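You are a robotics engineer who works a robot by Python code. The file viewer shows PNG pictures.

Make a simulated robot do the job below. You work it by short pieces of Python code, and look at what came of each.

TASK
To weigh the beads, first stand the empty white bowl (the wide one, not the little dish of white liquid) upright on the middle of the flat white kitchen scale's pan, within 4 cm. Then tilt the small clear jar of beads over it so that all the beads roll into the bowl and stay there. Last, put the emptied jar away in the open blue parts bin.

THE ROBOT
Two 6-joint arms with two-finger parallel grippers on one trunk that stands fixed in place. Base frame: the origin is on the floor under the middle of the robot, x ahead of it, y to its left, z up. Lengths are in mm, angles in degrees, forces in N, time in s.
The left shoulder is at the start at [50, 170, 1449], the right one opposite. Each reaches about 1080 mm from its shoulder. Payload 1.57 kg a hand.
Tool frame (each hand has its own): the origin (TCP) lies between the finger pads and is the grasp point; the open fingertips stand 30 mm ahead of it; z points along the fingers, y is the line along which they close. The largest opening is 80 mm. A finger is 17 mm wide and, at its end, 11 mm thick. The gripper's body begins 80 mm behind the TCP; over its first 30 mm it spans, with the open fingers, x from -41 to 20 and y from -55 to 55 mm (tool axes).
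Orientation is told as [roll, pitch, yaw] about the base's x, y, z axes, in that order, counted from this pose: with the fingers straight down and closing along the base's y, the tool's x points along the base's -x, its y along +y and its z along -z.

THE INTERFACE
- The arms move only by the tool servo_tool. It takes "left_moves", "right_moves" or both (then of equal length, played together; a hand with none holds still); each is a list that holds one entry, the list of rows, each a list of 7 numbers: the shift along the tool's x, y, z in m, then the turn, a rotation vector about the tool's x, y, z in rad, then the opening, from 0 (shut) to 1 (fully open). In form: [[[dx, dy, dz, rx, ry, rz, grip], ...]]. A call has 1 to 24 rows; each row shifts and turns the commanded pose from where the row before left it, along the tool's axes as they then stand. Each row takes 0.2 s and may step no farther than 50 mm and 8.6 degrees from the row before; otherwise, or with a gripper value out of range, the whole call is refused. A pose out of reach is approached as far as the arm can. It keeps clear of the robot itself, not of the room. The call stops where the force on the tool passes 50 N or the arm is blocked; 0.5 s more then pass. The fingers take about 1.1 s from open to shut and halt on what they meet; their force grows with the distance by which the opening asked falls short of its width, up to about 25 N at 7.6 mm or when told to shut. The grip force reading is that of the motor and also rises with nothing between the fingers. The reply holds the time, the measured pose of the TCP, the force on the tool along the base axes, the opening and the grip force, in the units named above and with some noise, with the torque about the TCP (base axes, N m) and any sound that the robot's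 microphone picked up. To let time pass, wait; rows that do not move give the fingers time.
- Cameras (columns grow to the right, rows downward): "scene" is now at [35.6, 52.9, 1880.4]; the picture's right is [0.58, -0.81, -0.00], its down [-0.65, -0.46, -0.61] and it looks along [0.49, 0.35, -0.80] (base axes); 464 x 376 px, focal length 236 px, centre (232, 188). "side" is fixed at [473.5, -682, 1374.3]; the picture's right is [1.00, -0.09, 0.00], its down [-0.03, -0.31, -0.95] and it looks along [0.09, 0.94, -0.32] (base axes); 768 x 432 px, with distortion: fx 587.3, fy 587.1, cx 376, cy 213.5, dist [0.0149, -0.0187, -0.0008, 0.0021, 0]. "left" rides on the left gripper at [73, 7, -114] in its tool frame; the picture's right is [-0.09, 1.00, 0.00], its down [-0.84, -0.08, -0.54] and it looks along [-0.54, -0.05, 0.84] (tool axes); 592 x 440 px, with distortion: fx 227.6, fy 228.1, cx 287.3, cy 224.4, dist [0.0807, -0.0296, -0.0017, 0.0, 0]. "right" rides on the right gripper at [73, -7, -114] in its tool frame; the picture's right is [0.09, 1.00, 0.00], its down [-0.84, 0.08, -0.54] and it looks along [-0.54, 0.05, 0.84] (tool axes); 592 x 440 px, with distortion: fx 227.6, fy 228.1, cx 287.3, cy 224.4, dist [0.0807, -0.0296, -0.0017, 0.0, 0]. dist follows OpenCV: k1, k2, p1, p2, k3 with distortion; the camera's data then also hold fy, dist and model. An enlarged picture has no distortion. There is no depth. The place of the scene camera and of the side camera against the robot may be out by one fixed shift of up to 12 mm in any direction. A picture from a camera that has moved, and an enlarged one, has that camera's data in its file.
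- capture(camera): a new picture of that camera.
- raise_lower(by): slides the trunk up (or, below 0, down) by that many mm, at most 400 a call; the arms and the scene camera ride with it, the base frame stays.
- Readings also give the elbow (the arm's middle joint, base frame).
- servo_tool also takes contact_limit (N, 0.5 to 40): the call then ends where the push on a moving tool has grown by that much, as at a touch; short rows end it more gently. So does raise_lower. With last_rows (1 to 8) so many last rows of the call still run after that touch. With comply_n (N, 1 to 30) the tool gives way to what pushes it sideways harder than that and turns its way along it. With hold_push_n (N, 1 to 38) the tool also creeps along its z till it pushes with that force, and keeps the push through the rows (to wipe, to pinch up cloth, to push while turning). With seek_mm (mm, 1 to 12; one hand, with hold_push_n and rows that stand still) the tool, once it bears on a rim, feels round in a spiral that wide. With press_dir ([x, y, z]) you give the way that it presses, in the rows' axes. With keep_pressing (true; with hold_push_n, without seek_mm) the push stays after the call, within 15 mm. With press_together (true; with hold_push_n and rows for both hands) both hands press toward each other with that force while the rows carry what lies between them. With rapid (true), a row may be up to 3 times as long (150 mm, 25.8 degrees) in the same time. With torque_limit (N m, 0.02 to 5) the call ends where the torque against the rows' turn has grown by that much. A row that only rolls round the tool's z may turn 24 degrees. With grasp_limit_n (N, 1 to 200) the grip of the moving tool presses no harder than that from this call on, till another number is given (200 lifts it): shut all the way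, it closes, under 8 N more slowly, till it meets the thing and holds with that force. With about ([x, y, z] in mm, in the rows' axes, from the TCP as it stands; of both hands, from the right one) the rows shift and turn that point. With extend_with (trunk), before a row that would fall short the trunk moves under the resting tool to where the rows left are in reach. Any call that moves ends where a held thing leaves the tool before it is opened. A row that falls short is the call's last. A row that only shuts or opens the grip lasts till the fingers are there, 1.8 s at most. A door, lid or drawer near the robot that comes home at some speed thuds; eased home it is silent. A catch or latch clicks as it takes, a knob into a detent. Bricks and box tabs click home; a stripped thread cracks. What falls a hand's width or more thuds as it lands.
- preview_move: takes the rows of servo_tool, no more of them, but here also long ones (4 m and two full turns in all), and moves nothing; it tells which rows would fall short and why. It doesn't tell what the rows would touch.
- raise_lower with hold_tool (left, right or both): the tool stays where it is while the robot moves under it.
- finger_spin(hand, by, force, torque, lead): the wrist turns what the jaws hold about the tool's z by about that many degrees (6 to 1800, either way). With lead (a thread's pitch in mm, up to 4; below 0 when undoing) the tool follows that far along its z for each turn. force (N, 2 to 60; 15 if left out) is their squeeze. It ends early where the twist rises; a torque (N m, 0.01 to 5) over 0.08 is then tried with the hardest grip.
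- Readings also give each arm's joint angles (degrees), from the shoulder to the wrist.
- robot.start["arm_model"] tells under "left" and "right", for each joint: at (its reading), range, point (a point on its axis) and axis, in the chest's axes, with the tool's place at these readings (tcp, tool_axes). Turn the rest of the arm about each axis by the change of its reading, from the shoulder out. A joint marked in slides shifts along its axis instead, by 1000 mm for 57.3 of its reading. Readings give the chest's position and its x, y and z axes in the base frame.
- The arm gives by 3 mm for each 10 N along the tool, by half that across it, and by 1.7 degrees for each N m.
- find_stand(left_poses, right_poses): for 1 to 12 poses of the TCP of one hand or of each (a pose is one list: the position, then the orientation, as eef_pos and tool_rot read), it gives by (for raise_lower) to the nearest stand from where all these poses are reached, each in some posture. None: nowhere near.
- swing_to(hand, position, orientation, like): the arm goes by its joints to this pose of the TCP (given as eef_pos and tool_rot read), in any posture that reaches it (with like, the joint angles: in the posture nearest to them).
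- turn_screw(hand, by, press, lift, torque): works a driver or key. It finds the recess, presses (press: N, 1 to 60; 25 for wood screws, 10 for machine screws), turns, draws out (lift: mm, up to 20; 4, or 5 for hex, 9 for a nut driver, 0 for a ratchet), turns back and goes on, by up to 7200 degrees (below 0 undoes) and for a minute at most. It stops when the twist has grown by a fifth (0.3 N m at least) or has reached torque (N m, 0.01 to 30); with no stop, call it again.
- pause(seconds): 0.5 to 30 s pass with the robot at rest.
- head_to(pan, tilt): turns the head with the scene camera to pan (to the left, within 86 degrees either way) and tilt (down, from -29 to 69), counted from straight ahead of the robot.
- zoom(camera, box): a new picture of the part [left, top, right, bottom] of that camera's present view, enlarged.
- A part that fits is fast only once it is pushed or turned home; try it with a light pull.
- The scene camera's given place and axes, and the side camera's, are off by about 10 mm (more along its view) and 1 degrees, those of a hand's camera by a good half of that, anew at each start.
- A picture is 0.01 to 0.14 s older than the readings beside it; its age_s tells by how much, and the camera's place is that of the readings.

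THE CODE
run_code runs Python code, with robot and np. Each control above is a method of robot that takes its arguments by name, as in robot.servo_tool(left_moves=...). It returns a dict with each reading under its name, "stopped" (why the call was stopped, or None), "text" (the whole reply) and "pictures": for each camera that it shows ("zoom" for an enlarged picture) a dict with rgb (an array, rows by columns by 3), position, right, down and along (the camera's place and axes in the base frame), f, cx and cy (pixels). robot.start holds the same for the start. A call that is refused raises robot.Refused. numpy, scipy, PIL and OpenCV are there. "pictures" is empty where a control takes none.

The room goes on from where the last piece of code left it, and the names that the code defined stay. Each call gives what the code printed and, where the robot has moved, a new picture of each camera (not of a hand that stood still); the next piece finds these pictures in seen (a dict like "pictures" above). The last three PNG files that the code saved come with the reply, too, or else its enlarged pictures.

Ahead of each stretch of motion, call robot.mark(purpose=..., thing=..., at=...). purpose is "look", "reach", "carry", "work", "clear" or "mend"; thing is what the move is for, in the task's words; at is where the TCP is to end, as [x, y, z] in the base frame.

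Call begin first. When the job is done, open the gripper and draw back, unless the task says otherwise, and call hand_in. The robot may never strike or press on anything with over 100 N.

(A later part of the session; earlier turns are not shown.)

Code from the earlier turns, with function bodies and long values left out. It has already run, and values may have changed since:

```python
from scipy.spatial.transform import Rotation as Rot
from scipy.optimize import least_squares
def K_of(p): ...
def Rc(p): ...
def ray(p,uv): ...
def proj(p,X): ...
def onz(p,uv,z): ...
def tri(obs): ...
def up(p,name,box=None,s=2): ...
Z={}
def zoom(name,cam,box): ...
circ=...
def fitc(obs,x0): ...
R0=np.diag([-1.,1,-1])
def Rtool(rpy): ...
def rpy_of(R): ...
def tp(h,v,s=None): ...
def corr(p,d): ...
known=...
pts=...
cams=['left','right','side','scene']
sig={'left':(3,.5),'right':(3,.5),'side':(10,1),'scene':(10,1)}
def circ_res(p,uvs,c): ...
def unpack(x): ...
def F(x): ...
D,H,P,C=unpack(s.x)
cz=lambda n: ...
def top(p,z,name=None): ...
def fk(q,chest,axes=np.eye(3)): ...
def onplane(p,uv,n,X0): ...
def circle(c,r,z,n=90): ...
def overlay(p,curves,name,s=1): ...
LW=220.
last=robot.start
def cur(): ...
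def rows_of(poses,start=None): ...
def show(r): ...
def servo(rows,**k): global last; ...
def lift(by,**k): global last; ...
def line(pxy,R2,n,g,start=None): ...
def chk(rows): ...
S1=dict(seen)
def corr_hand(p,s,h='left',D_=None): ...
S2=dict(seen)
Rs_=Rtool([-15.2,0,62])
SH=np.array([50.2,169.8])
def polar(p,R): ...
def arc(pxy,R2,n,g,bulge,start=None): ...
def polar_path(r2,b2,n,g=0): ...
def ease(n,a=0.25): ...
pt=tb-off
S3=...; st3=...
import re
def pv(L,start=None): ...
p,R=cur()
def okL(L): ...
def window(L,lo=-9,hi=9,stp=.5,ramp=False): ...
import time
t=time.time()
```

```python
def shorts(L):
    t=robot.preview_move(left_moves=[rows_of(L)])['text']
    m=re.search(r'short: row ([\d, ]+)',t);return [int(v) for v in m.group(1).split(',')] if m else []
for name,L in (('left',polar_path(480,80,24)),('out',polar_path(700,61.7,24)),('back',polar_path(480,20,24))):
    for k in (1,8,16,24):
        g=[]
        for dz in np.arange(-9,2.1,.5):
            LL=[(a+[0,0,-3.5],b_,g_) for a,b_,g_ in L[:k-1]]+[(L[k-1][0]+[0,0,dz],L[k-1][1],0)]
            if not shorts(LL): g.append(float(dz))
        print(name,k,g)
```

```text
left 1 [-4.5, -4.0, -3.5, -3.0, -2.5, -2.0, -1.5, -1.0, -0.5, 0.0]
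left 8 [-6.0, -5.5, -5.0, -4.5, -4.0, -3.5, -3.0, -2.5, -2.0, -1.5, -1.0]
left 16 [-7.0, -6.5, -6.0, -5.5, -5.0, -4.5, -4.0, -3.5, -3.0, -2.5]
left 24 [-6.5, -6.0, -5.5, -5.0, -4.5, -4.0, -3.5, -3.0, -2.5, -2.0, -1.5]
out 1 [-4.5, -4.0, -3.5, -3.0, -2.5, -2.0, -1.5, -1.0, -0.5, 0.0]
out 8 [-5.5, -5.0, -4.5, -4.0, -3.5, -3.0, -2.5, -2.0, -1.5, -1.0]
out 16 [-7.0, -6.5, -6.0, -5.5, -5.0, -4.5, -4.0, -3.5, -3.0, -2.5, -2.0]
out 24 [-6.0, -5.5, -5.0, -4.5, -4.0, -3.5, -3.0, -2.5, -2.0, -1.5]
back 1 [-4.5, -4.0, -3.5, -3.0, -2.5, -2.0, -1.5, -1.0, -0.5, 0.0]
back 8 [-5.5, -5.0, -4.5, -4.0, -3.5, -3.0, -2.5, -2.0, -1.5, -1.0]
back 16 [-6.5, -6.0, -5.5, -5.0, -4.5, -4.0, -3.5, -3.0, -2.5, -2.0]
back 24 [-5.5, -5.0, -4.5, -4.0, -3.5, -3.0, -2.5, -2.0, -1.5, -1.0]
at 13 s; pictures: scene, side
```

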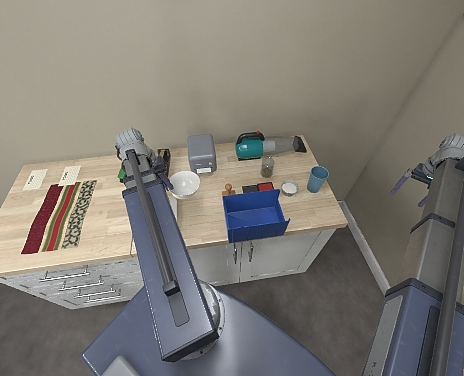

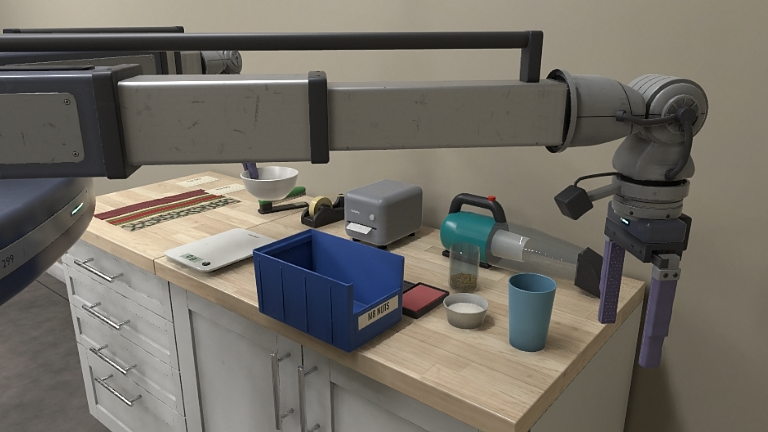

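```python
def centre(L,every=4,verbose=True):
    n=len(L);knots=sorted(set([1]+list(range(every,n,every))+[n]));ks=[];cs=[];ws=[]
    def path(k,dz,c0):
        d=np.interp(np.arange(1,k+1),ks+[k],cs+[c0]);d[-1]=dz
        LL=[(a+[0,0,e],b_,g) for e,(a,b_,g) in zip(d,L[:k])]
        prev=LL[-2][0] if k>1 else cur()[0]
        if np.linalg.norm(LL[-1][0][:2]-prev[:2])<8:   # probe with a real step, so that a lag shows
            a,b_,g=LL[-1];W=a-LW*b_[:,2];u=(W[:2]-SH)/np.linalg.norm(W[:2]-SH);LL[-1]=(a+np.r_[16*u,0],b_,g)
        return LL
    c=0.
    for k in knots:
        ok=lambda dz: k not in shorts(path(k,dz,c))
        s0=next((c+e for e in (0,-2,2,-4,4,-6,6) if ok(c+e)),None)
        if s0 is None: print('no window at',k,pv(path(k,c,c)));return None
        ed=[]
        for sg in(-1,1):
            a_,b2=0,8
            for _ in range(5):
                m=(a_+b2)/2
                if ok(s0+sg*m): a_=m
                else: b2=m
            ed.append(s0+sg*(a_+b2)/2)
        c=float(np.mean(ed));ks.append(k);cs.append(c);ws.append(ed[1]-ed[0])
    if verbose: print('knots',ks,np.array(cs),'width',np.array(ws))
    d=np.interp(np.arange(1,n+1),ks,cs)
    return [(a+[0,0,e],b_,g) for e,(a,b_,g) in zip(d,L)]
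zoom('left_scale3','left',[310,0,570,220]);zoom('left_bin3','left',[0,0,220,260])
pl=corr_hand(S3['left'],st3)
print(onz(pl,[(374,13),(392,191)],887),P['T'],P['logo'])
Lc=centre(line(pt,Rs_,7,0));chk(rows_of(Lc))
```

```text
[[219.28 492.6  887.  ]
 [303.38 655.41 887.  ]] [223.38 489.46 888.52] [307.67 652.49 886.37]
knots [1, 4, 7] [-2.25 -3.12 -3.25] width [5.25 5.   5.  ]
max step 26.729089784365776 2.460810607272192
every row is in reach
at 13 s; pictures: scene, side, 629_zoom.png, 630_zoom.png
```

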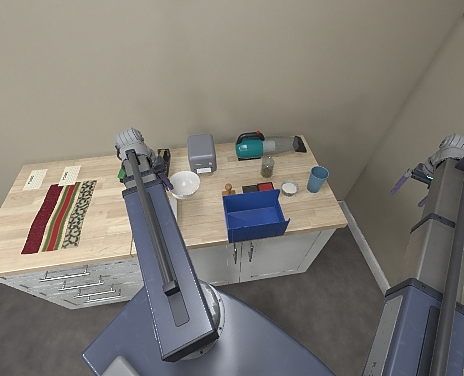

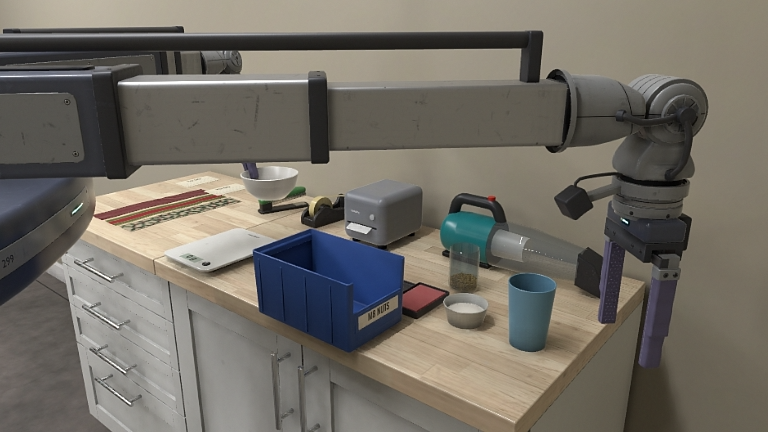

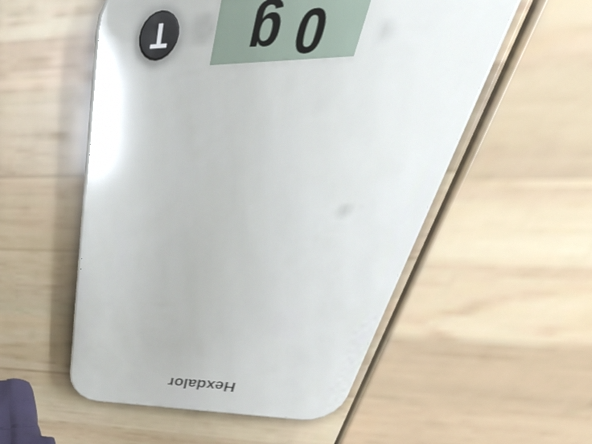

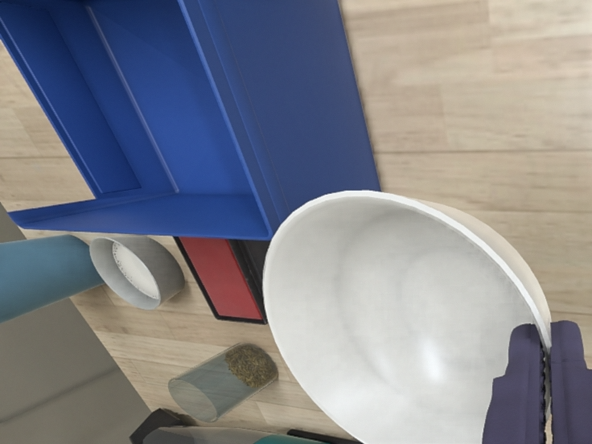

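```python
robot.mark(purpose='carry',thing='empty white bowl',at=[float(pt[0]),float(pt[1]),949.])
servo(rows_of(Lc))
if np.linalg.norm(np.array(last['left_eef_pos'][:2])-pt)<8:
    lift(958-last['left_eef_pos'][2])
    lift(-14,contact_limit=2.0)
```

```text
{'stopped': None, 'clock': 15.1, 'left_eef_pos': [200.7, 622.8, 1091.7], 'left_tool_rot': [-15.2, 0.0, 61.8], 'left_force': [0.0, 1.4, 0.2], 'left_moment': [-0.01, 0.05, 0.03], 'left_gripper_width': 2.0, 'left_grip_force': 25.1, 'left_joint angles': [78.3, 0.0, 1.9, 3.3, 14.7, -94.2, -15.9], 'chest position': [-0.3, 0.1, 1303.7]}
  > left joints allow a turn about the tool's z of: [150.0, -180.0]
{'stopped': None, 'clock': 17.2, 'left_eef_pos': [199.5, 622.8, 958.2], 'left_tool_rot': [-15.2, 0.0, 61.8], 'left_force': [-0.1, 0.4, -0.1], 'left_moment': [0.03, 0.01, 0.0], 'left_gripper_width': 2.0, 'left_grip_force': 25.3, 'left_joint angles': [78.3, 0.0, 1.9, 3.3, 14.7, -94.2, -15.9], 'chest position': [0.3, 0.8, 1170.0]}
{'stopped': 'the force on the tool changed by as much as was asked; the commanded pose is now the measured one', 'clock': 18.7, 'left_eef_pos': [201.4, 624.1, 947.7], 'left_tool_rot': [-15.3, 0.0, 61.8], 'left_force': [-0.3, 0.2, 1.4], 'left_moment': [0.04, -0.02, 0.0], 'left_gripper_width': 2.0, 'left_grip_force': 25.1, 'left_joint angles': [78.3, 0.0, 1.9, 3.3, 14.8, -94.2, -15.9], 'chest position': [1.0, 1.1, 1160.6]}
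  > stopped: the force on the tool changed by as much as was asked; the commanded pose is now the measured one
at 19 s; pictures: scene, right, left, side
```

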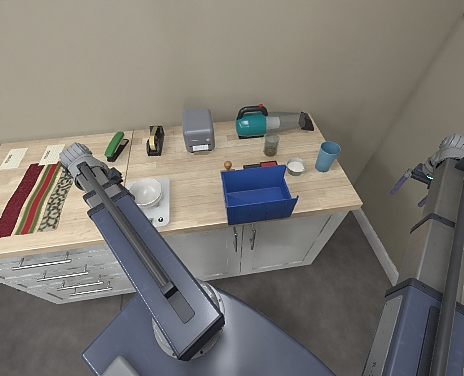

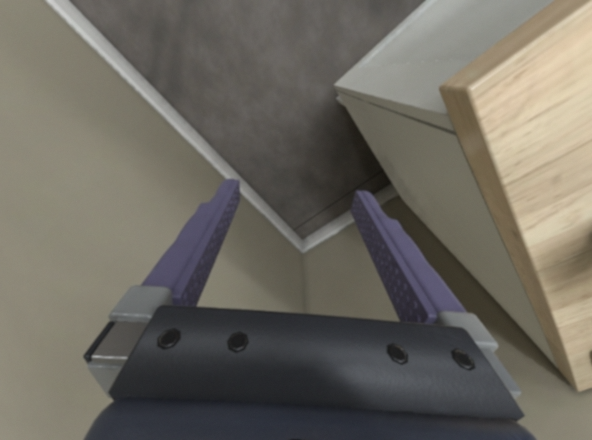

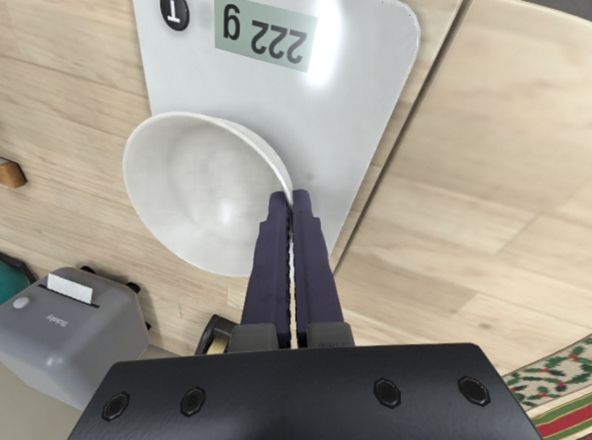

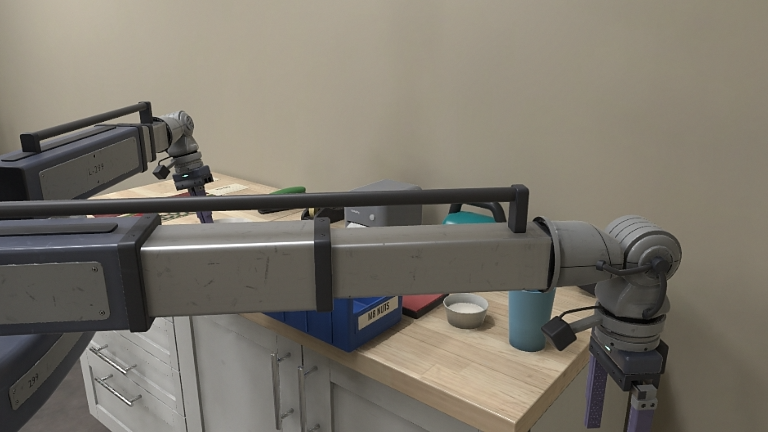

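```python
S4=dict(seen);st4=last
zoom('scene_bin4','scene',[205,120,350,237])
robot.mark(purpose='clear',thing='empty white bowl',at=[201,624,995])
servo([[0,0,0,0,0,0,0.4]])
lift(48)
zoom('scene_bin5','scene',[210,150,310,231]);zoom('scene_jar5','scene',[235,110,312,172]);zoom('scene_scale5','scene',[105,160,190,229])
```

```text
{'stopped': None, 'clock': 19.4, 'left_eef_pos': [201.3, 623.8, 947.7], 'left_tool_rot': [-15.3, 0.0, 61.8], 'left_force': [-0.2, 0.0, 0.4], 'left_moment': [-0.03, 0.01, 0.02], 'left_gripper_width': 31.9, 'left_grip_force': 0.0, 'left_joint angles': [78.3, 0.0, 1.9, 3.3, 14.8, -94.3, -15.9], 'chest position': [1.1, 1.1, 1160.6]}
  > left joints allow a turn about the tool's z of: [150.0, -180.0]
{'stopped': None, 'clock': 20.6, 'left_eef_pos': [201.0, 624.0, 994.8], 'left_tool_rot': [-15.3, 0.0, 61.8], 'left_force': [0.7, 0.4, -0.4], 'left_moment': [0.02, -0.03, 0.0], 'left_gripper_width': 31.9, 'left_grip_force': 0.0, 'left_joint angles': [78.4, 0.0, 1.9, 3.3, 14.8, -94.3, -15.9], 'chest position': [0.4, 1.5, 1207.7]}
at 21 s; pictures: scene, right, left, side, 673_zoom.png, 674_zoom.png, 675_zoom.png
```

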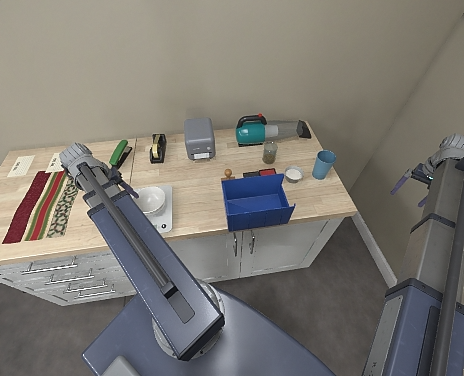

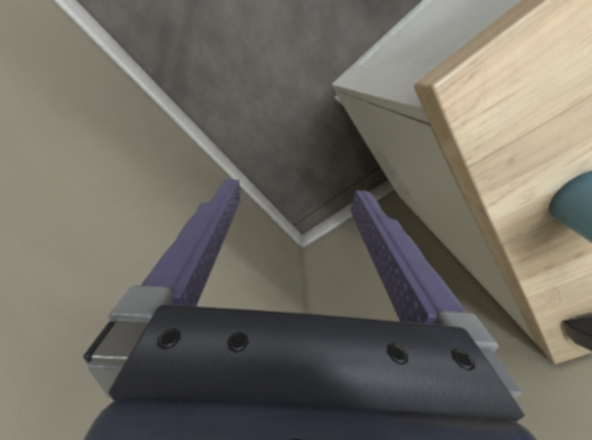

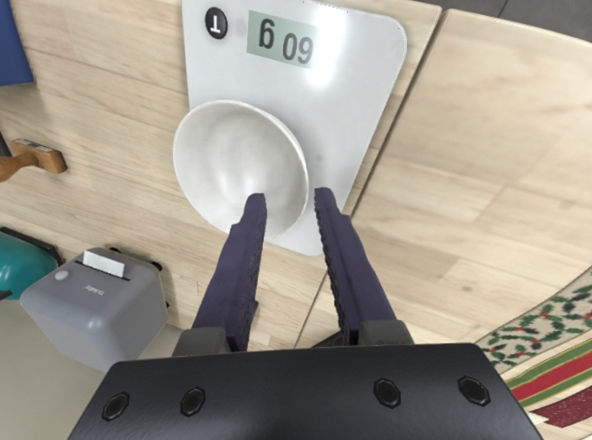

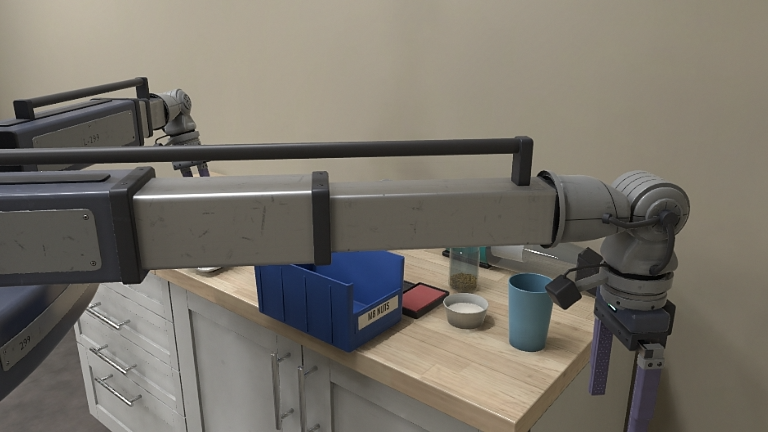

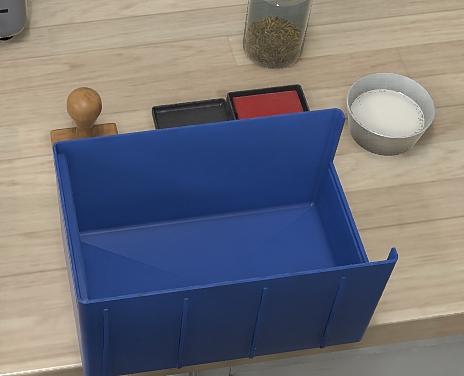

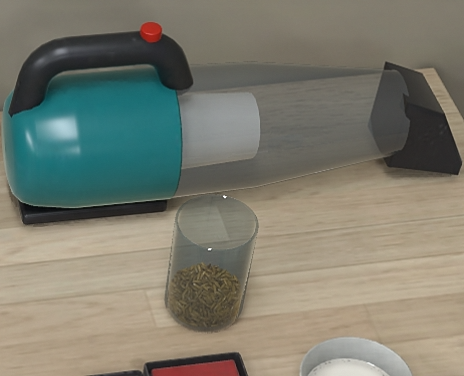

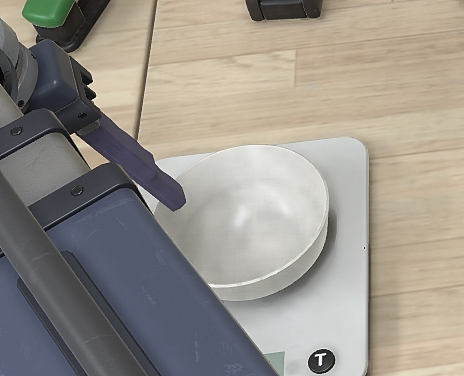

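```python
S5=dict(seen);st5=last
for i,S in enumerate((S1,S2,S3,S4,S5),1): Z['left_%d'%i]=S['left']
Z['right_1']=S1['right'];Z['right_2']=S2['right'];Z['right_5']=S5['right']
def corr2(p,d):
    Rw=Rc(p).T;return corr(p,np.r_[Rw@d[:3],Rw@d[3:]])
pts['T'][1].extend([('left_scale3',(159,34)),('left_5',(216,22)),('left_4',(173,10)),('scene_scale5',(321,360)),('scene_scale1',(305.5,269))])
pts['logo'][1].extend([('left_scale3',(202,384)),('scene_scale1',(240.5,80.5))])
pts['disp2'][1].extend([('left_scale3',(210,65)),('left_5',(247,53)),('left_4',(215,47)),('scene_scale1',(269.5,260))])
pts['disp1'][1].extend([('left_5',(323,28)),('scene_scale1',(175,303))])
pts['redbtn'][1].extend([('scene_jar5',(151,30)),('scene_bin3',(205.5,35))])
pts['bin1'][1].extend([('scene_bin5',(394,260)),('scene_bin3',(296,289))])
pts['bin2']=(0,[('side_bin',(307,146)),('scene_bin5',(81,301)),('scene_bin3',(117.5,315))])
pts['bin3']=(0,[('side_bin',(447,95)),('scene_bin5',(55,144)),('scene_bin3',(102.5,221.5))])
pts['bin4']=(0,[('side_bin',(670,162)),('scene_bin5',(340,110)),('scene_bin3',(266,201)),('left_bin3',(19,227))])
pts['FR']=(1,[('left_bowl',(49,209)),('scene_bowl',(381,301)),('right_1',(485,86)),('right_2',(395,79)),('right_5',(433,84))])
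pts['stamp']=(0,[('scene_bin5',(84,104)),('scene_bin3',(119,193)),('scene_bin1',(68,156))])
circ['jar']+= [('scene_jar5',[(175,220),(259,223),(217,194),(216,250)]),('scene_bin1',[(181,75),(224.5,77),(203,63)]),('left_bin3',[(167,386),(208,421)])]
circ['bowl']+=[('left_1',[(120,165),(175,109),(296,218),(200,270)])]
circ['dish']+=[('left_1',[(389,243),(561,220),(482,177),(460,290)]),('left_2',[(374,160),(455,145),(420,119),(410,190)]),('scene_bin5',[(346,100),(436,110),(388,73)])]
circ['bowl2']=[('left_5',[(173,150),(225,99),(309,180),(275,237)]),('scene_scale5',[(255,144),(329,203),(225,287)])]
pn=list(pts);cn=list(circ)
x0=[0]*24+[868]
for k in pn:
    o=pts[k][1]; x0+=list(tri([(Z[n],uv) for n,uv in o])[0]) if len(o)>1 else list(onz(Z[o[0][0]],o[0][1],870)[0])
x0+=[696,73,920,59, 802,143,979,37, 719,226,905,39, 749,374,955,30, 250,594,938,59]
def F2(x):
    D,h,P,C=unpack(x);r=[]
    cache={}
    def cz(n):
        if n not in cache: cache[n]=corr2(Z[n],D[n.split('_')[0]])
        return cache[n]
    w=lambda n: 1/1.2 if n[-2]=='_' else 1/2.
    for c in cams: r+=list(D[c][:3]/sig[c][0])+list(D[c][3:]/sig[c][1])
    for n,uv,X in known: r+=list((proj(cz(n),X)[0]-uv)/3)
    for k in pn:
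        if pts[k][0]: r.append((P[k][2]-h)/1)
        for n,uv in pts[k][1]: r+=list((proj(cz(n),P[k])[0]-uv)*w(n))
    for k in cn:
        for n,uv in circ[k]: r+=list(circ_res(cz(n),uv,C[k])*w(n))
    return np.array(r)
s=least_squares(F2,np.array(x0,float),loss='soft_l1',max_nfev=30)
D2,H,P,C=unpack(s.x);print(D2,H,P,C,sep='\n');print(np.abs(s.fun).max(),s.fun.std())
cc=lambda p,c:corr2(p,D2[c]);cz=lambda n:cc(Z[n],n.split('_')[0])
print('floor',onz(cz('scene_bin5'),[(80,236),(314,204)],H+4))
print('vac',onz(cz('scene_jar5'),[(23,224),(166,211)],H))
```

```text
{'left': array([-0.38, -1.31,  7.78,  0.29, -0.05,  0.13]), 'right': array([-4.8 ,  2.93, -0.05, -0.11, -0.65, -0.42]), 'side': array([ -2.13,  -5.65, -23.13,  -0.06,   0.28,   0.16]), 'scene': array([  5.96,  -1.11, -14.71,   0.54,  -0.54,  -0.45])}
864.5972092467606
{'FR': array([720.57, -57.53, 864.26]), 'BR': array([1132.19,  352.04,  864.64]), 'FL': array([-331.21,  984.84,  864.6 ]), 'BL': array([  70.04, 1409.96,  864.47]), 'seam': array([ 85.28, 577.56, 865.03]), 'T': array([218.52, 493.6 , 886.26]), 'disp1': array([151.37, 543.74, 885.23]), 'disp2': array([209.19, 520.17, 884.34]), 'logo': array([303.89, 657.63, 883.62]), 'redbtn': array([ 835.41,  481.83, 1018.14]), 'bin1': array([512.06, 136.9 , 990.61]), 'skirt': array([1505.03,  -34.53,  106.53]), 'bin2': array([345.04, 295.89, 990.36]), 'bin3': array([447.75, 398.88, 989.57]), 'bin4': array([609.31, 235.41, 991.94]), 'stamp': array([547.89, 447.07, 913.37])}
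{'bowl': array([698.89,  70.83, 916.71,  60.04]), 'cup': array([807.06, 142.11, 976.82,  37.9 ]), 'dish': array([721.91, 227.09, 900.78,  40.01]), 'jar': array([751.8 , 366.63, 951.31,  29.77]), 'bowl2': array([253.55, 594.69, 933.96,  60.18])}
3.547453444214341 0.5717148289654057
floor [[454.9  382.54 868.6 ]
 [605.4  235.74 868.6 ]]
vac [[745.52 531.23 864.6 ]
 [827.22 445.95 864.6 ]]
at 21 s; pictures: none, as the robot has not moved
```

```python
def Rz(a): return Rot.from_euler('z',a,degrees=True).as_matrix()
def tool(az,beta,phi=0):
    a,b_=np.radians([az,beta]);z=np.array([np.cos(b_)*np.cos(a),np.cos(b_)*np.sin(a),-np.sin(b_)])
    x=np.array([np.sin(b_)*np.cos(a),np.sin(b_)*np.sin(a),np.cos(b_)]);return np.c_[x,np.cross(z,x),z]@Rz(phi)
def ik(p,R):
    r,bb,Wz=polar(p,R);e=Rot.from_matrix(Rz(-bb)@R@R0.T).as_euler('XYZ',degrees=True)
    return np.array([bb,r,-e[0],-e[1]-90,e[2],Wz])
def fk2(q):
    R=Rz(q[0])@Rot.from_euler('XYZ',[-q[2],-(q[3]+90),q[4]],degrees=True).as_matrix()@R0
    W=np.r_[SH+q[1]*np.array([np.cos(np.radians(q[0])),np.sin(np.radians(q[0]))]),q[5]];return W+LW*R[:,2],R
print(ik(*cur()))
AL=40.;LJ=40.;RJ=29.8;HJ=86.5
pj=np.array([752,366.6,951.3-LJ]);Rj=tool(-5,AL)
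print('grasp',ik(pj,Rj),rpy_of(Rj))
def boxpts(x,y,z,s=4):
    g=[np.linspace(a,b_,max(2,int(abs(b_-a)/s)+1)) for a,b_ in(x,y,z)]
    G=np.stack(np.meshgrid(*g,indexing='ij'),-1);m=np.zeros(G.shape[:3],bool);m[[0,-1]]=1;m[:,[0,-1]]=1;m[:,:,[0,-1]]=1
    return G[m]
def cyl(r,z0,z1,s=4):
    th=np.linspace(0,2*np.pi,int(2*np.pi*r/s));return np.array([[r*np.cos(t),r*np.sin(t),z] for z in np.linspace(z0,z1,int(abs(z1-z0)/s)+1) for t in th])
def handpts(w):
    h=w/2;d={}
    d['fing']=np.vstack([np.vstack([boxpts((-9,9),(s*h,s*(h+11)),(-3,30)),boxpts((-12,12),(s*h,s*(h+15)),(-95,-3))]) for s in(1,-1)])
    d['body']=np.vstack([boxpts((-41,22),(-42,42),(-120,-80)),cyl(44,-220,-118)])
    d['cam']=boxpts((56,100),(-12,26),(-156,-108))
    return d
def jarframe(al=None): return tool(0,AL if al is None else al).T      # columns: forward, side, axis in tool coords
JO=np.zeros(3)   # point of the jar's axis at LJ below the mouth, tool coords
JF=jarframe()
def jarpts(): return cyl(RJ,LJ-HJ,LJ)@JF.T+JO
BC=np.array([253.5,594.7]);BZ=935.5
def bowl_clear(Pw):
    r=np.linalg.norm(Pw[:,:2]-BC,axis=1);z=Pw[:,2];d=np.full(len(r),1e9)
    for a,b_ in(((59,BZ),(52,BZ-27)),((52,BZ-27),(28,BZ-49)),((28,BZ-49),(0,BZ-49))):
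        a=np.array(a,float);v=np.array(b_)-a;Q=np.c_[r,z]-a;t=np.clip(Q@v/(v@v),0,1);d=np.minimum(d,np.linalg.norm(Q-t[:,None]*v,axis=1)-1)
    return d.min()
def pourpose(theta,beta,Wz,az,back,sg):
    from scipy.optimize import brentq
    f=lambda ph:(tool(az,beta,sg*ph)@JF[:,2])[2]-np.cos(np.radians(theta))
    if f(0)*f(180)>0: return None
    ph=brentq(f,0,180);R=tool(az,beta,sg*ph);a=R@JF[:,2]
    dn=np.array([0,0,-1.])+a*a[2];dn/=np.linalg.norm(dn);lip=R@JO+LJ*a+RJ*dn
    h=a[:2]/np.linalg.norm(a[:2]);p=np.r_[BC-back*h-lip[:2],Wz+LW*R[2,2]]
    return p,R,ph,(p+lip)[2]-BZ,np.degrees(np.arctan2(h[1],h[0]))
HP=handpts(59.6);HP['jar']=jarpts()
print(tool(0,20,90)[:,0])
for Wz in (1025,1040):
  for th in (50,60,70,80,90,100,110,120,125,130,135):
    for beta in np.arange(30,-5,-.5):
        o=pourpose(th,beta,Wz,-5,18,1)
        if o is None: continue
        p,R,ph,lh,ha=o;cl={k:round(bowl_clear(p+v@R.T),1) for k,v in HP.items()};zm=min((p+v@R.T)[:,2].min() for v in HP.values())
        if min(cl.values())>9 and zm>897 and lh>0:
            print(Wz,th,'beta',beta,'phi %.0f lip %.0f dir %.0f zmin %.0f'%(ph,lh,ha,zm),[float(v) for v in cl.values()],ik(p,R)[:5]);break
```

```text
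[  78.38  491.7    14.85  -94.29  -15.88 1206.86]
grasp [  21.61  574.27   28.09  -46.77  142.07 1052.71] [  0.  50. 175.]
[ 0. -1.  0.]
1025 50 beta 8.5 phi 44 lip 60 dir -141 zmin 940 [19.9, 9.8, 94.3, 18.6] [ 85.36 487.85  81.5  -90.36  46.25]
1025 60 beta 10.0 phi 59 lip 45 dir -136 zmin 938 [9.7, 17.5, 75.6, 17.9] [ 85.83 492.27  80.   -90.82  30.84]
1025 70 beta 8.5 phi 71 lip 43 dir -135 zmin 947 [10.8, 25.0, 66.1, 25.1] [ 86.19 491.8   81.5  -91.17  18.85]
1025 80 beta 9.0 phi 84 lip 33 dir -134 zmin 945 [9.8, 25.7, 52.1, 24.1] [ 86.43 489.59  81.   -91.41   5.32]
1025 90 beta 9.0 phi 98 lip 25 dir -136 zmin 945 [10.8, 22.8, 40.7, 24.3] [ 86.66 485.24  81.   -91.64  -7.9 ]
1025 100 beta 9.5 phi 112 lip 17 dir -139 zmin 943 [9.6, 18.9, 29.4, 22.8] [ 86.84 478.98  80.5  -91.82 -22.04]
1025 110 beta 10.0 phi 127 lip 10 dir -144 zmin 926 [10.4, 18.8, 24.9, 22.1] [ 87.03 470.87  79.99 -92.   -37.32]
1025 120 beta 11.0 phi 146 lip 2 dir -155 zmin 908 [13.5, 22.5, 26.0, 21.1] [ 87.2  460.06  78.99 -92.16 -56.32]
1025 125 beta 11.0 phi 158 lip 0 dir -164 zmin 903 [20.2, 27.9, 27.2, 22.7] [ 87.4  453.3   78.99 -92.35 -68.26]
1025 130 beta 9.5 phi 172 lip 5 dir -177 zmin 905 [34.9, 39.6, 28.8, 28.9] [ 87.86 445.47  80.49 -92.83 -82.86]
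1025 135 beta 5.0 phi 180 lip 21 dir 175 zmin 916 [57.8, 51.3, 29.3, 42.9] [ 88.69 441.92  84.99 -93.68 -90.32]
1040 50 beta 14.0 phi 49 lip 54 dir -136 zmin 934 [10.6, 18.1, 93.0, 14.2] [ 85.41 492.21  76.   -90.4   40.86]
1040 60 beta 13.5 phi 62 lip 47 dir -134 zmin 940 [10.2, 26.8, 80.7, 19.6] [ 85.72 493.78  76.5  -90.7   27.85]
1040 70 beta 13.0 phi 75 lip 41 dir -133 zmin 943 [9.5, 31.5, 68.8, 23.3] [ 85.96 492.78  77.   -90.93  15.12]
1040 80 beta 13.0 phi 88 lip 33 dir -134 zmin 944 [10.8, 31.5, 56.5, 24.0] [ 86.11 489.73  77.   -91.08   1.98]
1040 90 beta 13.0 phi 101 lip 25 dir -136 zmin 943 [10.0, 27.7, 44.4, 24.2] [ 86.25 484.71  77.   -91.22 -11.45]
1040 100 beta 13.5 phi 116 lip 17 dir -141 zmin 942 [9.8, 25.0, 32.8, 22.7] [ 86.34 477.71  76.5  -91.3  -26.07]
1040 110 beta 15.0 phi 133 lip 6 dir -149 zmin 926 [9.2, 24.1, 27.4, 18.6] [ 86.28 468.01  75.   -91.23 -43.73]
1040 120 beta 15.0 phi 154 lip 2 dir -162 zmin 913 [18.2, 31.6, 28.7, 21.1] [ 86.53 455.68  74.99 -91.48 -64.63]
1040 125 beta 15.0 phi 180 lip 0 dir 175 zmin 914 [31.2, 46.0, 29.9, 22.7] [ 86.73 441.2   74.99 -91.67 -90.45]
1040 130 beta 9.5 phi 172 lip 20 dir -177 zmin 920 [49.6, 54.3, 31.3, 40.5] [ 87.86 445.47  80.49 -92.83 -82.86]
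1040 135 beta 5.0 phi 180 lip 36 dir 175 zmin 931 [72.8, 62.7, 30.5, 53.1] [ 88.69 441.92  84.99 -93.68 -90.32]
at 21 s; pictures: none, as the robot has not moved
```

```python
def setgrasp(al,L,jo):
    global AL,LJ,JO,JF
    AL,LJ,JO=al,L,np.array(jo,float);JF=jarframe();HP['jar']=jarpts()
def bestbeta(th,Wz,back,m=7,az=-5):
    for beta in np.arange(26,-5,-.5):
        o=pourpose(th,beta,Wz,az,back,1)
        if o is None or o[3]<0: continue
        p,R,ph,lh,ha=o
        if all(bowl_clear(p+v@R.T)>m for v in HP.values()): return beta,round(float(lh))
for al,L,jz in((40,40,0),(40,48,0),(40,48,10),(43,55,10),(37,40,10)):
    setgrasp(al,L,[0,0,jz])
    o=pourpose(129.9,50-al,1000,-5,18,1);Wz=1000+15-o[3]
    for back in (18,28):
        print(al,L,jz,'pickWz %.0f pourWz %.0f'%(951.3-L+(220+jz)*np.sin(np.radians(al)),Wz),back,[bestbeta(th,Wz,back) for th in(70,80,90,100,110)])
B0=(P['bin2']+P['bin3'])[:2]/2;B1=(P['bin1']+P['bin4'])[:2]/2;bu=(B1-B0)/np.linalg.norm(B1-B0);bv=np.array([-bu[1],bu[0]])
print(B0,B1,np.linalg.norm(B1-B0),np.degrees(np.arctan2(bu[1],bu[0])),np.linalg.norm(P['bin2']-P['bin3']),np.linalg.norm(P['bin1']-P['bin4']))
def bin_clear(Pw):
    u=(Pw[:,:2]-B0)@bu;v=(Pw[:,:2]-B0)@bv;z=Pw[:,2];out=[]
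    for (u0,u1,v0,v1,zt) in((-2,14,-72,72,991),(220,232,-72,72,940),(-2,232,65,73,991),(-2,232,-73,-65,991)):
        out.append(np.sqrt(np.maximum(0,np.maximum(u0-u,u-u1))**2+np.maximum(0,np.maximum(v0-v,v-v1))**2+np.maximum(0,z-zt)**2).min())
    return np.array(out)
HO=handpts(68)
for al,L,jz in((40,40,0),(40,48,0),(40,48,10),(43,55,10)):
    setgrasp(al,L,[0,0,jz]);A=np.vstack(list(HO.values())+[HP['jar']])[::2]
    for db in(0,4):
        best=None
        for u in range(160,190,5):
            for v in range(-15,20,5):
                for az in range(-60,-38,3):
                    R=tool(az,al+db);p=np.r_[B0+u*bu+v*bv,869+HJ-L]-R@JO
                    if polar(p,R)[0]<408: continue
                    c=bin_clear(p+A@R.T)
                    if best is None or c.min()>best[0].min(): best=(c,u,v,az,ik(p,R))
        print(al,L,jz,db,best)
```

```text
40 40 0 pickWz 1053 pourWz 1037 18 [(np.float64(12.5), 40), (np.float64(13.0), 30), (np.float64(13.0), 22), (np.float64(13.5), 14), (np.float64(14.5), 5)]
40 40 0 pickWz 1053 pourWz 1037 28 [(np.float64(13.5), 36), (np.float64(13.0), 30), (np.float64(12.5), 24), (np.float64(13.0), 16), (np.float64(14.5), 5)]
40 48 0 pickWz 1045 pourWz 1042 18 [(np.float64(14.5), 40), (np.float64(14.5), 31), (np.float64(14.5), 22), (np.float64(14.5), 14), (np.float64(16.0), 2)]
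40 48 0 pickWz 1045 pourWz 1042 28 [(np.float64(15.5), 36), (np.float64(15.0), 29), (np.float64(15.0), 20), (np.float64(16.0), 9), (np.float64(16.0), 2)]
40 48 10 pickWz 1051 pourWz 1044 18 [(np.float64(15.0), 37), (np.float64(15.0), 28), (np.float64(15.0), 19), (np.float64(15.5), 9), (np.float64(16.0), 1)]
40 48 10 pickWz 1051 pourWz 1044 28 [(np.float64(15.5), 36), (np.float64(15.0), 28), (np.float64(14.5), 21), (np.float64(15.5), 9), (np.float64(16.0), 1)]
43 55 10 pickWz 1053 pourWz 1037 18 [(np.float64(13.0), 40), (np.float64(13.0), 30), (np.float64(12.5), 22), (np.float64(13.0), 11), (np.float64(13.5), 1)]
43 55 10 pickWz 1053 pourWz 1037 28 [(np.float64(14.0), 36), (np.float64(13.5), 28), (np.float64(13.5), 18), (np.float64(14.5), 5), (np.float64(13.5), 1)]
37 40 10 pickWz 1050 pourWz 1051 18 [(np.float64(16.0), 38), (np.float64(15.5), 31), (np.float64(15.5), 24), (np.float64(16.0), 16), (np.float64(17.5), 4)]
37 40 10 pickWz 1050 pourWz 1051 28 [(np.float64(17.0), 34), (np.float64(16.5), 28), (np.float64(17.0), 18), (np.float64(17.0), 12), (np.float64(18.5), 1)]
[396.39 347.39] [560.69 186.15] 230.19131176002506 -44.46072337057978 145.4544126539608 138.43453466990152
40 40 0 0 (array([ 5.53,  6.92,  7.15, 16.05]), 180, 0, -51, array([  26.34,  411.3 ,   49.3 ,  -80.33,   98.22, 1056.91]))
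40 40 0 4 (array([14.88, 11.01,  8.97, 11.13]), 175, -5, -54, array([  25.6 ,  415.35,   45.53,  -82.54,   97.26, 1068.32]))
40 48 0 0 (array([ 2.62,  3.85,  6.12, 20.95]), 185, 5, -48, array([  25.6 ,  409.15,   48.82,  -77.51,  100.71, 1048.91]))
40 48 0 4 (array([ 9.  , 11.01,  8.97, 11.13]), 175, -5, -54, array([  25.6 ,  415.35,   45.53,  -82.54,   97.26, 1060.32]))
40 48 10 0 (array([4.59, 5.25, 6.66, 7.12]), 185, -10, -57, array([  26.69,  420.01,   49.83,  -85.17,   94.07, 1055.34]))
40 48 10 4 (array([ 9.2 , 13.05,  7.78, 12.32]), 175, -5, -54, array([  26.58,  414.11,   45.61,  -83.24,   96.57, 1067.27]))
43 55 10 0 (array([ 7.35,  5.39, 11.64, 11.8 ]), 185, -5, -51, array([  25.4 ,  408.35,   46.19,  -80.1 ,   99.37, 1057.36]))
43 55 10 4 (array([ 9.65, 17.56,  8.36, 12.14]), 170, -5, -54, array([  26.06,  413.91,   42.57,  -83.24,   97.3 , 1068.71]))
at 21 s; pictures: none, as the robot has not moved
```

```python
setgrasp(42,46,[0,0,5])
Rj=tool(-5,AL);pj=np.array([752,366.6,951.3-LJ])-Rj@JO;print(pj,ik(pj,Rj))
def jpath(q1,n,g0,g1,a=.25):
    p,R=cur();q0=ik(p,R);q1=np.r_[q1[:5],q0[5]]
    return [fk2(q0+(q1-q0)*s)+(float(g0+(g1-g0)*min(1,max(0,(s-.1)*2))),) for s in ease(n,a)]
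L=jpath(ik(pj,Rj),23,.4,1)
A=np.vstack(list(handpts(80).values()))[::2]
for p,R,g in L[::2]: Pw=p+A@R.T;print(p,'zmin %.0f bowl %.0f bin %.0f'%(Pw[:,2].min(),bowl_clear(Pw),bin_clear(Pw).min()),g)
Lc=centre(L);chk(rows_of(Lc))
```

```text
[748.3  366.92 908.65] [  21.55  575.45   26.4   -48.33  143.25 1055.85]
[203.76 624.47 994.79] zmin 952 bowl 35 bin 273 0.4
[226.15 627.68 994.89] zmin 952 bowl 23 bin 261 0.4
[272.18 630.91 995.78] zmin 953 bowl 16 bin 240 0.4311335012594459
[339.01 627.86 998.61] zmin 954 bowl 17 bin 219 0.5671536523929472
[ 408.57  615.11 1003.36] zmin 956 bowl 64 bin 176 0.7061964735516373
[ 477.88  592.36 1009.91] zmin 960 bowl 125 bin 150 0.8452392947103275
[ 545.36  559.56 1018.17] zmin 968 bowl 188 bin 131 0.9842821158690178
[ 609.46  516.96 1028.02] zmin 980 bowl 248 bin 136 1.0
[ 668.68  465.05 1039.34] zmin 997 bowl 313 bin 142 1.0
[ 715.13  412.91 1050.26] zmin 1015 bowl 355 bin 139 1.0
[ 740.36  378.75 1057.25] zmin 1028 bowl 379 bin 137 1.0
[ 748.3   366.92 1059.65] zmin 1033 bowl 387 bin 136 1.0
knots [1, 4, 8, 12, 16, 20, 23] [-0.25  0.   -1.12 -1.38 -0.25  0.88  0.5 ] width [5.25 5.25 5.5  5.75 6.   6.5  6.5 ]
max step 40.08117341631642 7.464971461969548
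every row is in reach
at 21 s; pictures: scene, side
```

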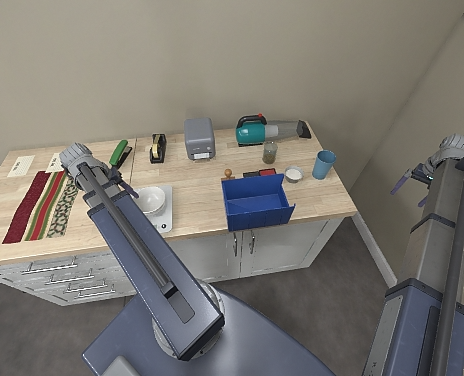

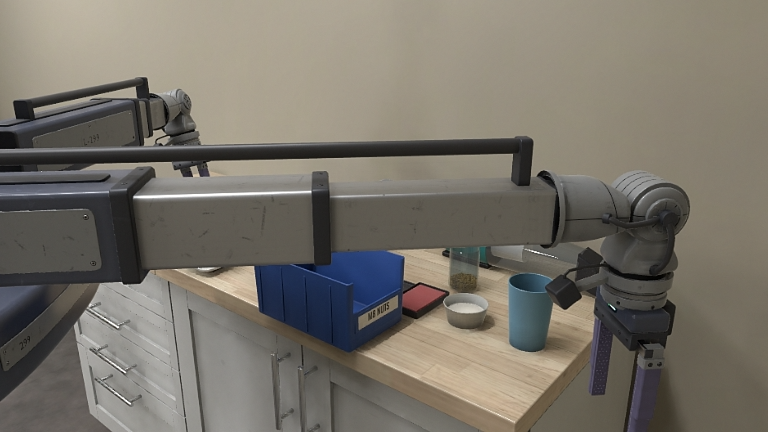

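```python
PF=onz(cz('scene_bin3'),np.array([(30,315),(170,300)])/2,H+5)[:,:2];print('printer front',PF)
pu=(PF[1]-PF[0])/np.linalg.norm(PF[1]-PF[0]);pvv=np.array([-pu[1],pu[0]]);print(pvv)
def printer_clear(Pw):
    u=(Pw[:,:2]-PF[0])@pu;v=(Pw[:,:2]-PF[0])@pvv;w=np.linalg.norm(PF[1]-PF[0])
    return np.sqrt(np.maximum(0,np.maximum(-u,u-w))**2+np.maximum(0,np.maximum(-v,v-200))**2+np.maximum(0,Pw[:,2]-1010)**2).min()
def jpath(q1,n,g0,g1,a=.25,dr=0):
    p,R=cur();q0=ik(p,R);q1=np.r_[q1[:5],q0[5]]
    return [fk2(q0+(q1-q0)*s+np.array([0,dr*4*s*(1-s),0,0,0,0]))+(float(g0+(g1-g0)*min(1,max(0,(s-.15)*1.5))),) for s in ease(n,a)]
L=jpath(ik(pj,Rj),22,.4,1,dr=-55)
for p,R,g in L[::2]: Pw=p+A@R.T;print(p,'zmin %.0f bowl %.0f bin %.0f printer %.0f'%(Pw[:,2].min(),bowl_clear(Pw),bin_clear(Pw).min(),printer_clear(Pw)))
Lc=centre(L);okk=chk(rows_of(Lc))
```

```text
printer front [[531.29 657.45]
 [615.34 571.72]]
[0.71 0.7 ]
[203.77 623.34 994.79] zmin 952 bowl 35 bin 273 printer 278
[225.88 617.93 994.91] zmin 952 bowl 20 bin 254 printer 255
[270.15 606.42 995.98] zmin 953 bowl 28 bin 221 printer 211
[331.67 588.67 999.26] zmin 954 bowl 22 bin 188 printer 154
[ 394.65  567.88 1004.57] zmin 957 bowl 54 bin 156 printer 106
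[ 459.6   542.98 1011.82] zmin 962 bowl 122 bin 110 printer 73
[ 526.76  512.69 1020.9 ] zmin 971 bowl 185 bin 83 printer 45
[ 596.01  475.6  1031.67] zmin 985 bowl 253 bin 102 printer 53
[ 666.88  430.26 1043.99] zmin 1004 bowl 321 bin 121 printer 110
[ 718.97  391.3  1053.82] zmin 1022 bowl 363 bin 131 printer 150
[ 745.04  369.72 1058.99] zmin 1032 bowl 384 bin 135 printer 175
knots [1, 4, 8, 12, 16, 20, 22] [-0.25  0.12 -0.62 -1.   -1.38 -0.25  0.88] width [5.25 5.   5.25 5.5  6.   6.5  6.5 ]
max step 43.31962939960781 7.886904413599486
every row is in reach
at 21 s; pictures: scene, side
```

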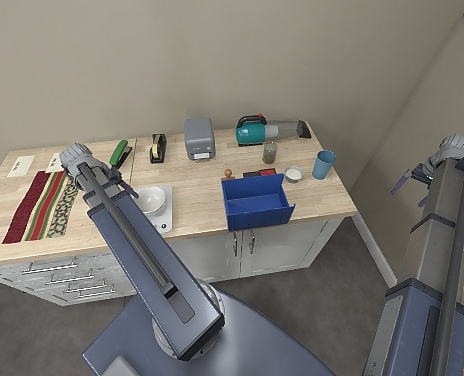

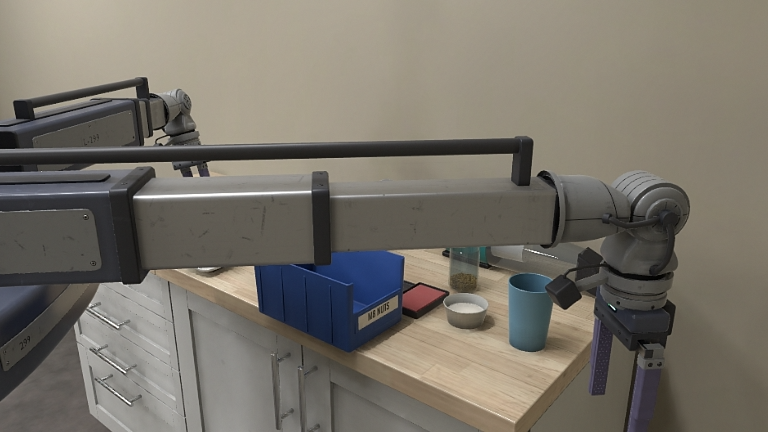

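```python
robot.mark(purpose='reach',thing='small clear jar of beads',at=pj.tolist())
servo(rows_of(Lc))
Z['left_6']=robot.capture(camera='left')['pictures']['left'];st6=last
j=C['jar'];overlay(cz('left_6'),[circle(j,RJ,j[2]),circle(j,RJ,H)]+[pj+np.array([[9,s*40,30],[-9,s*40,30],[-9,s*51,30],[9,s*51,30],[9,s*40,30]])@Rj.T for s in(1,-1)],'o.png',2)
```

```text
{'stopped': None, 'clock': 26.0, 'left_eef_pos': [747.1, 365.9, 1060.6], 'left_tool_rot': [0.1, 47.9, 174.9], 'left_force': [0.8, 0.5, -1.1], 'left_moment': [-0.02, -0.02, 0.02], 'left_gripper_width': 79.0, 'left_grip_force': 0.1, 'left_joint angles': [21.5, 0.0, 4.4, 5.6, 26.4, -48.4, 143.1], 'chest position': [0.9, 0.1, 1208.9]}
  > left joints allow a turn about the tool's z of: [310.0, -30.0]
at 26 s; pictures: scene, left, side, o.png
```

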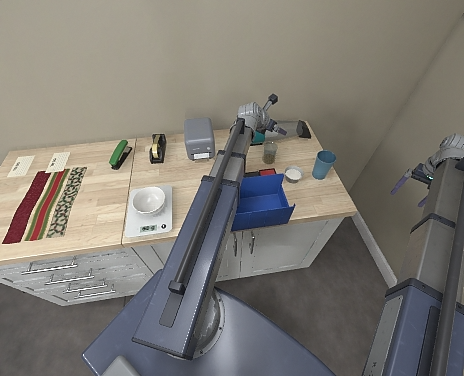

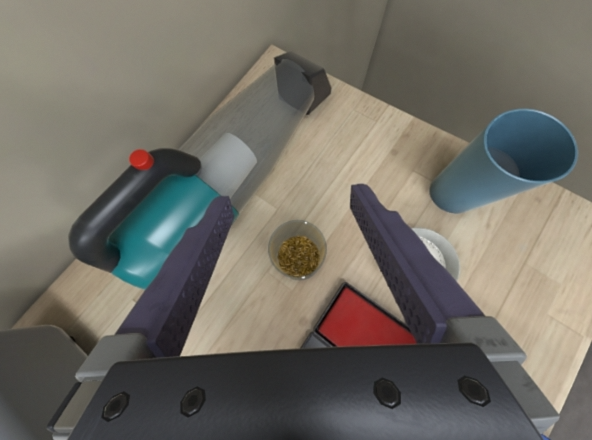

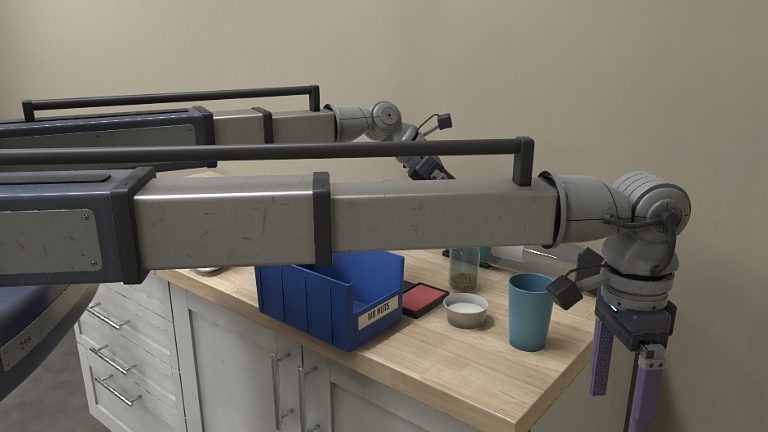

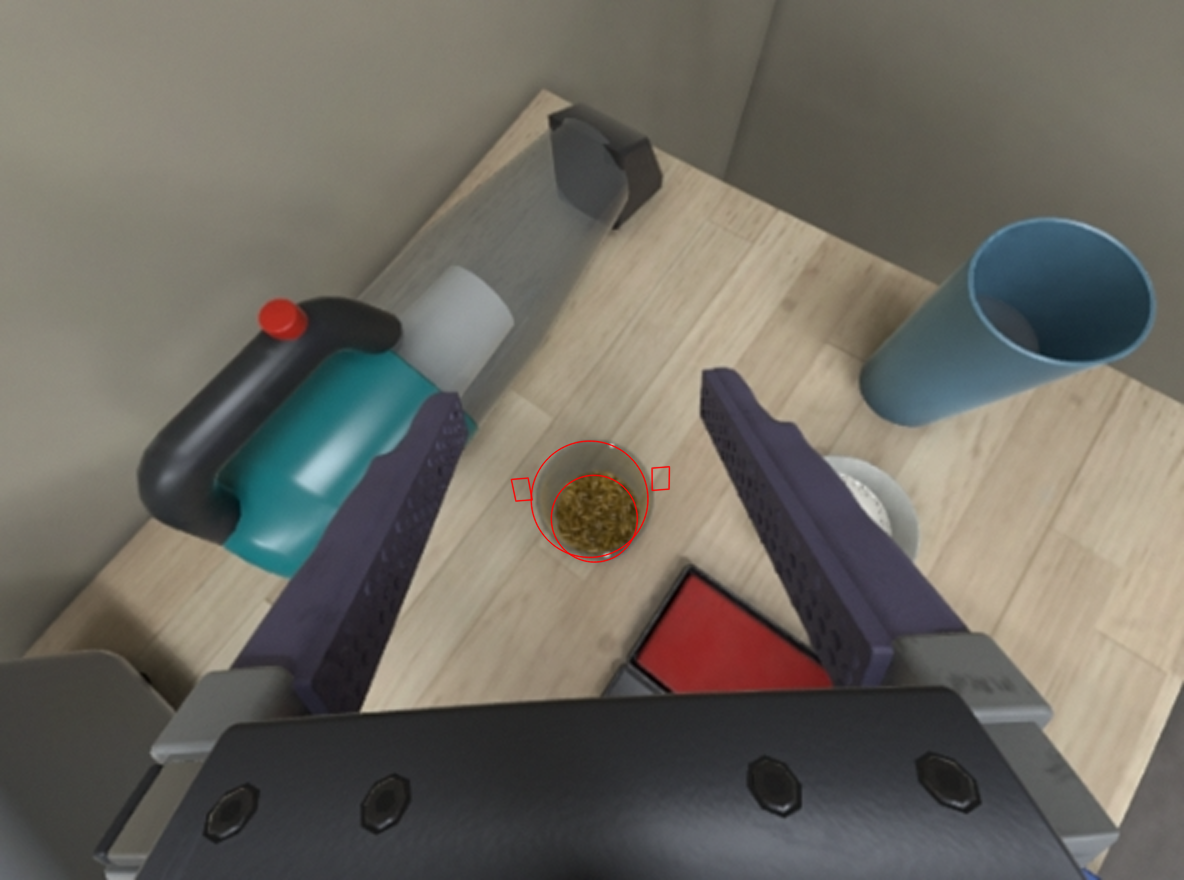

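```python
zoom('scene_scale6','scene',[105,172,195,245])
lift(pj[2]-last['left_eef_pos'][2])
Z['left_7']=robot.capture(camera='left')['pictures']['left'];st7=last
overlay(cz('left_7'),[circle(j,RJ,j[2]),circle(j,RJ,H)],'o.png',2)
zoom('side_jar7','side',[330,180,530,320]);up(Z['side_jar7'],'a.png',s=1);up(Z['scene_scale6'],'b.png')
```

```text
{'stopped': None, 'clock': 28.4, 'left_eef_pos': [746.6, 366.8, 909.0], 'left_tool_rot': [0.0, 48.1, 174.9], 'left_force': [0.4, 0.7, -0.3], 'left_moment': [0.01, 0.03, 0.02], 'left_gripper_width': 79.0, 'left_grip_force': 0.0, 'left_joint angles': [21.6, 0.0, 4.3, 5.5, 26.6, -48.3, 143.0], 'chest position': [1.1, 0.8, 1056.3]}
at 28 s; pictures: scene, right, left, side, o.png, a.png, b.png
```

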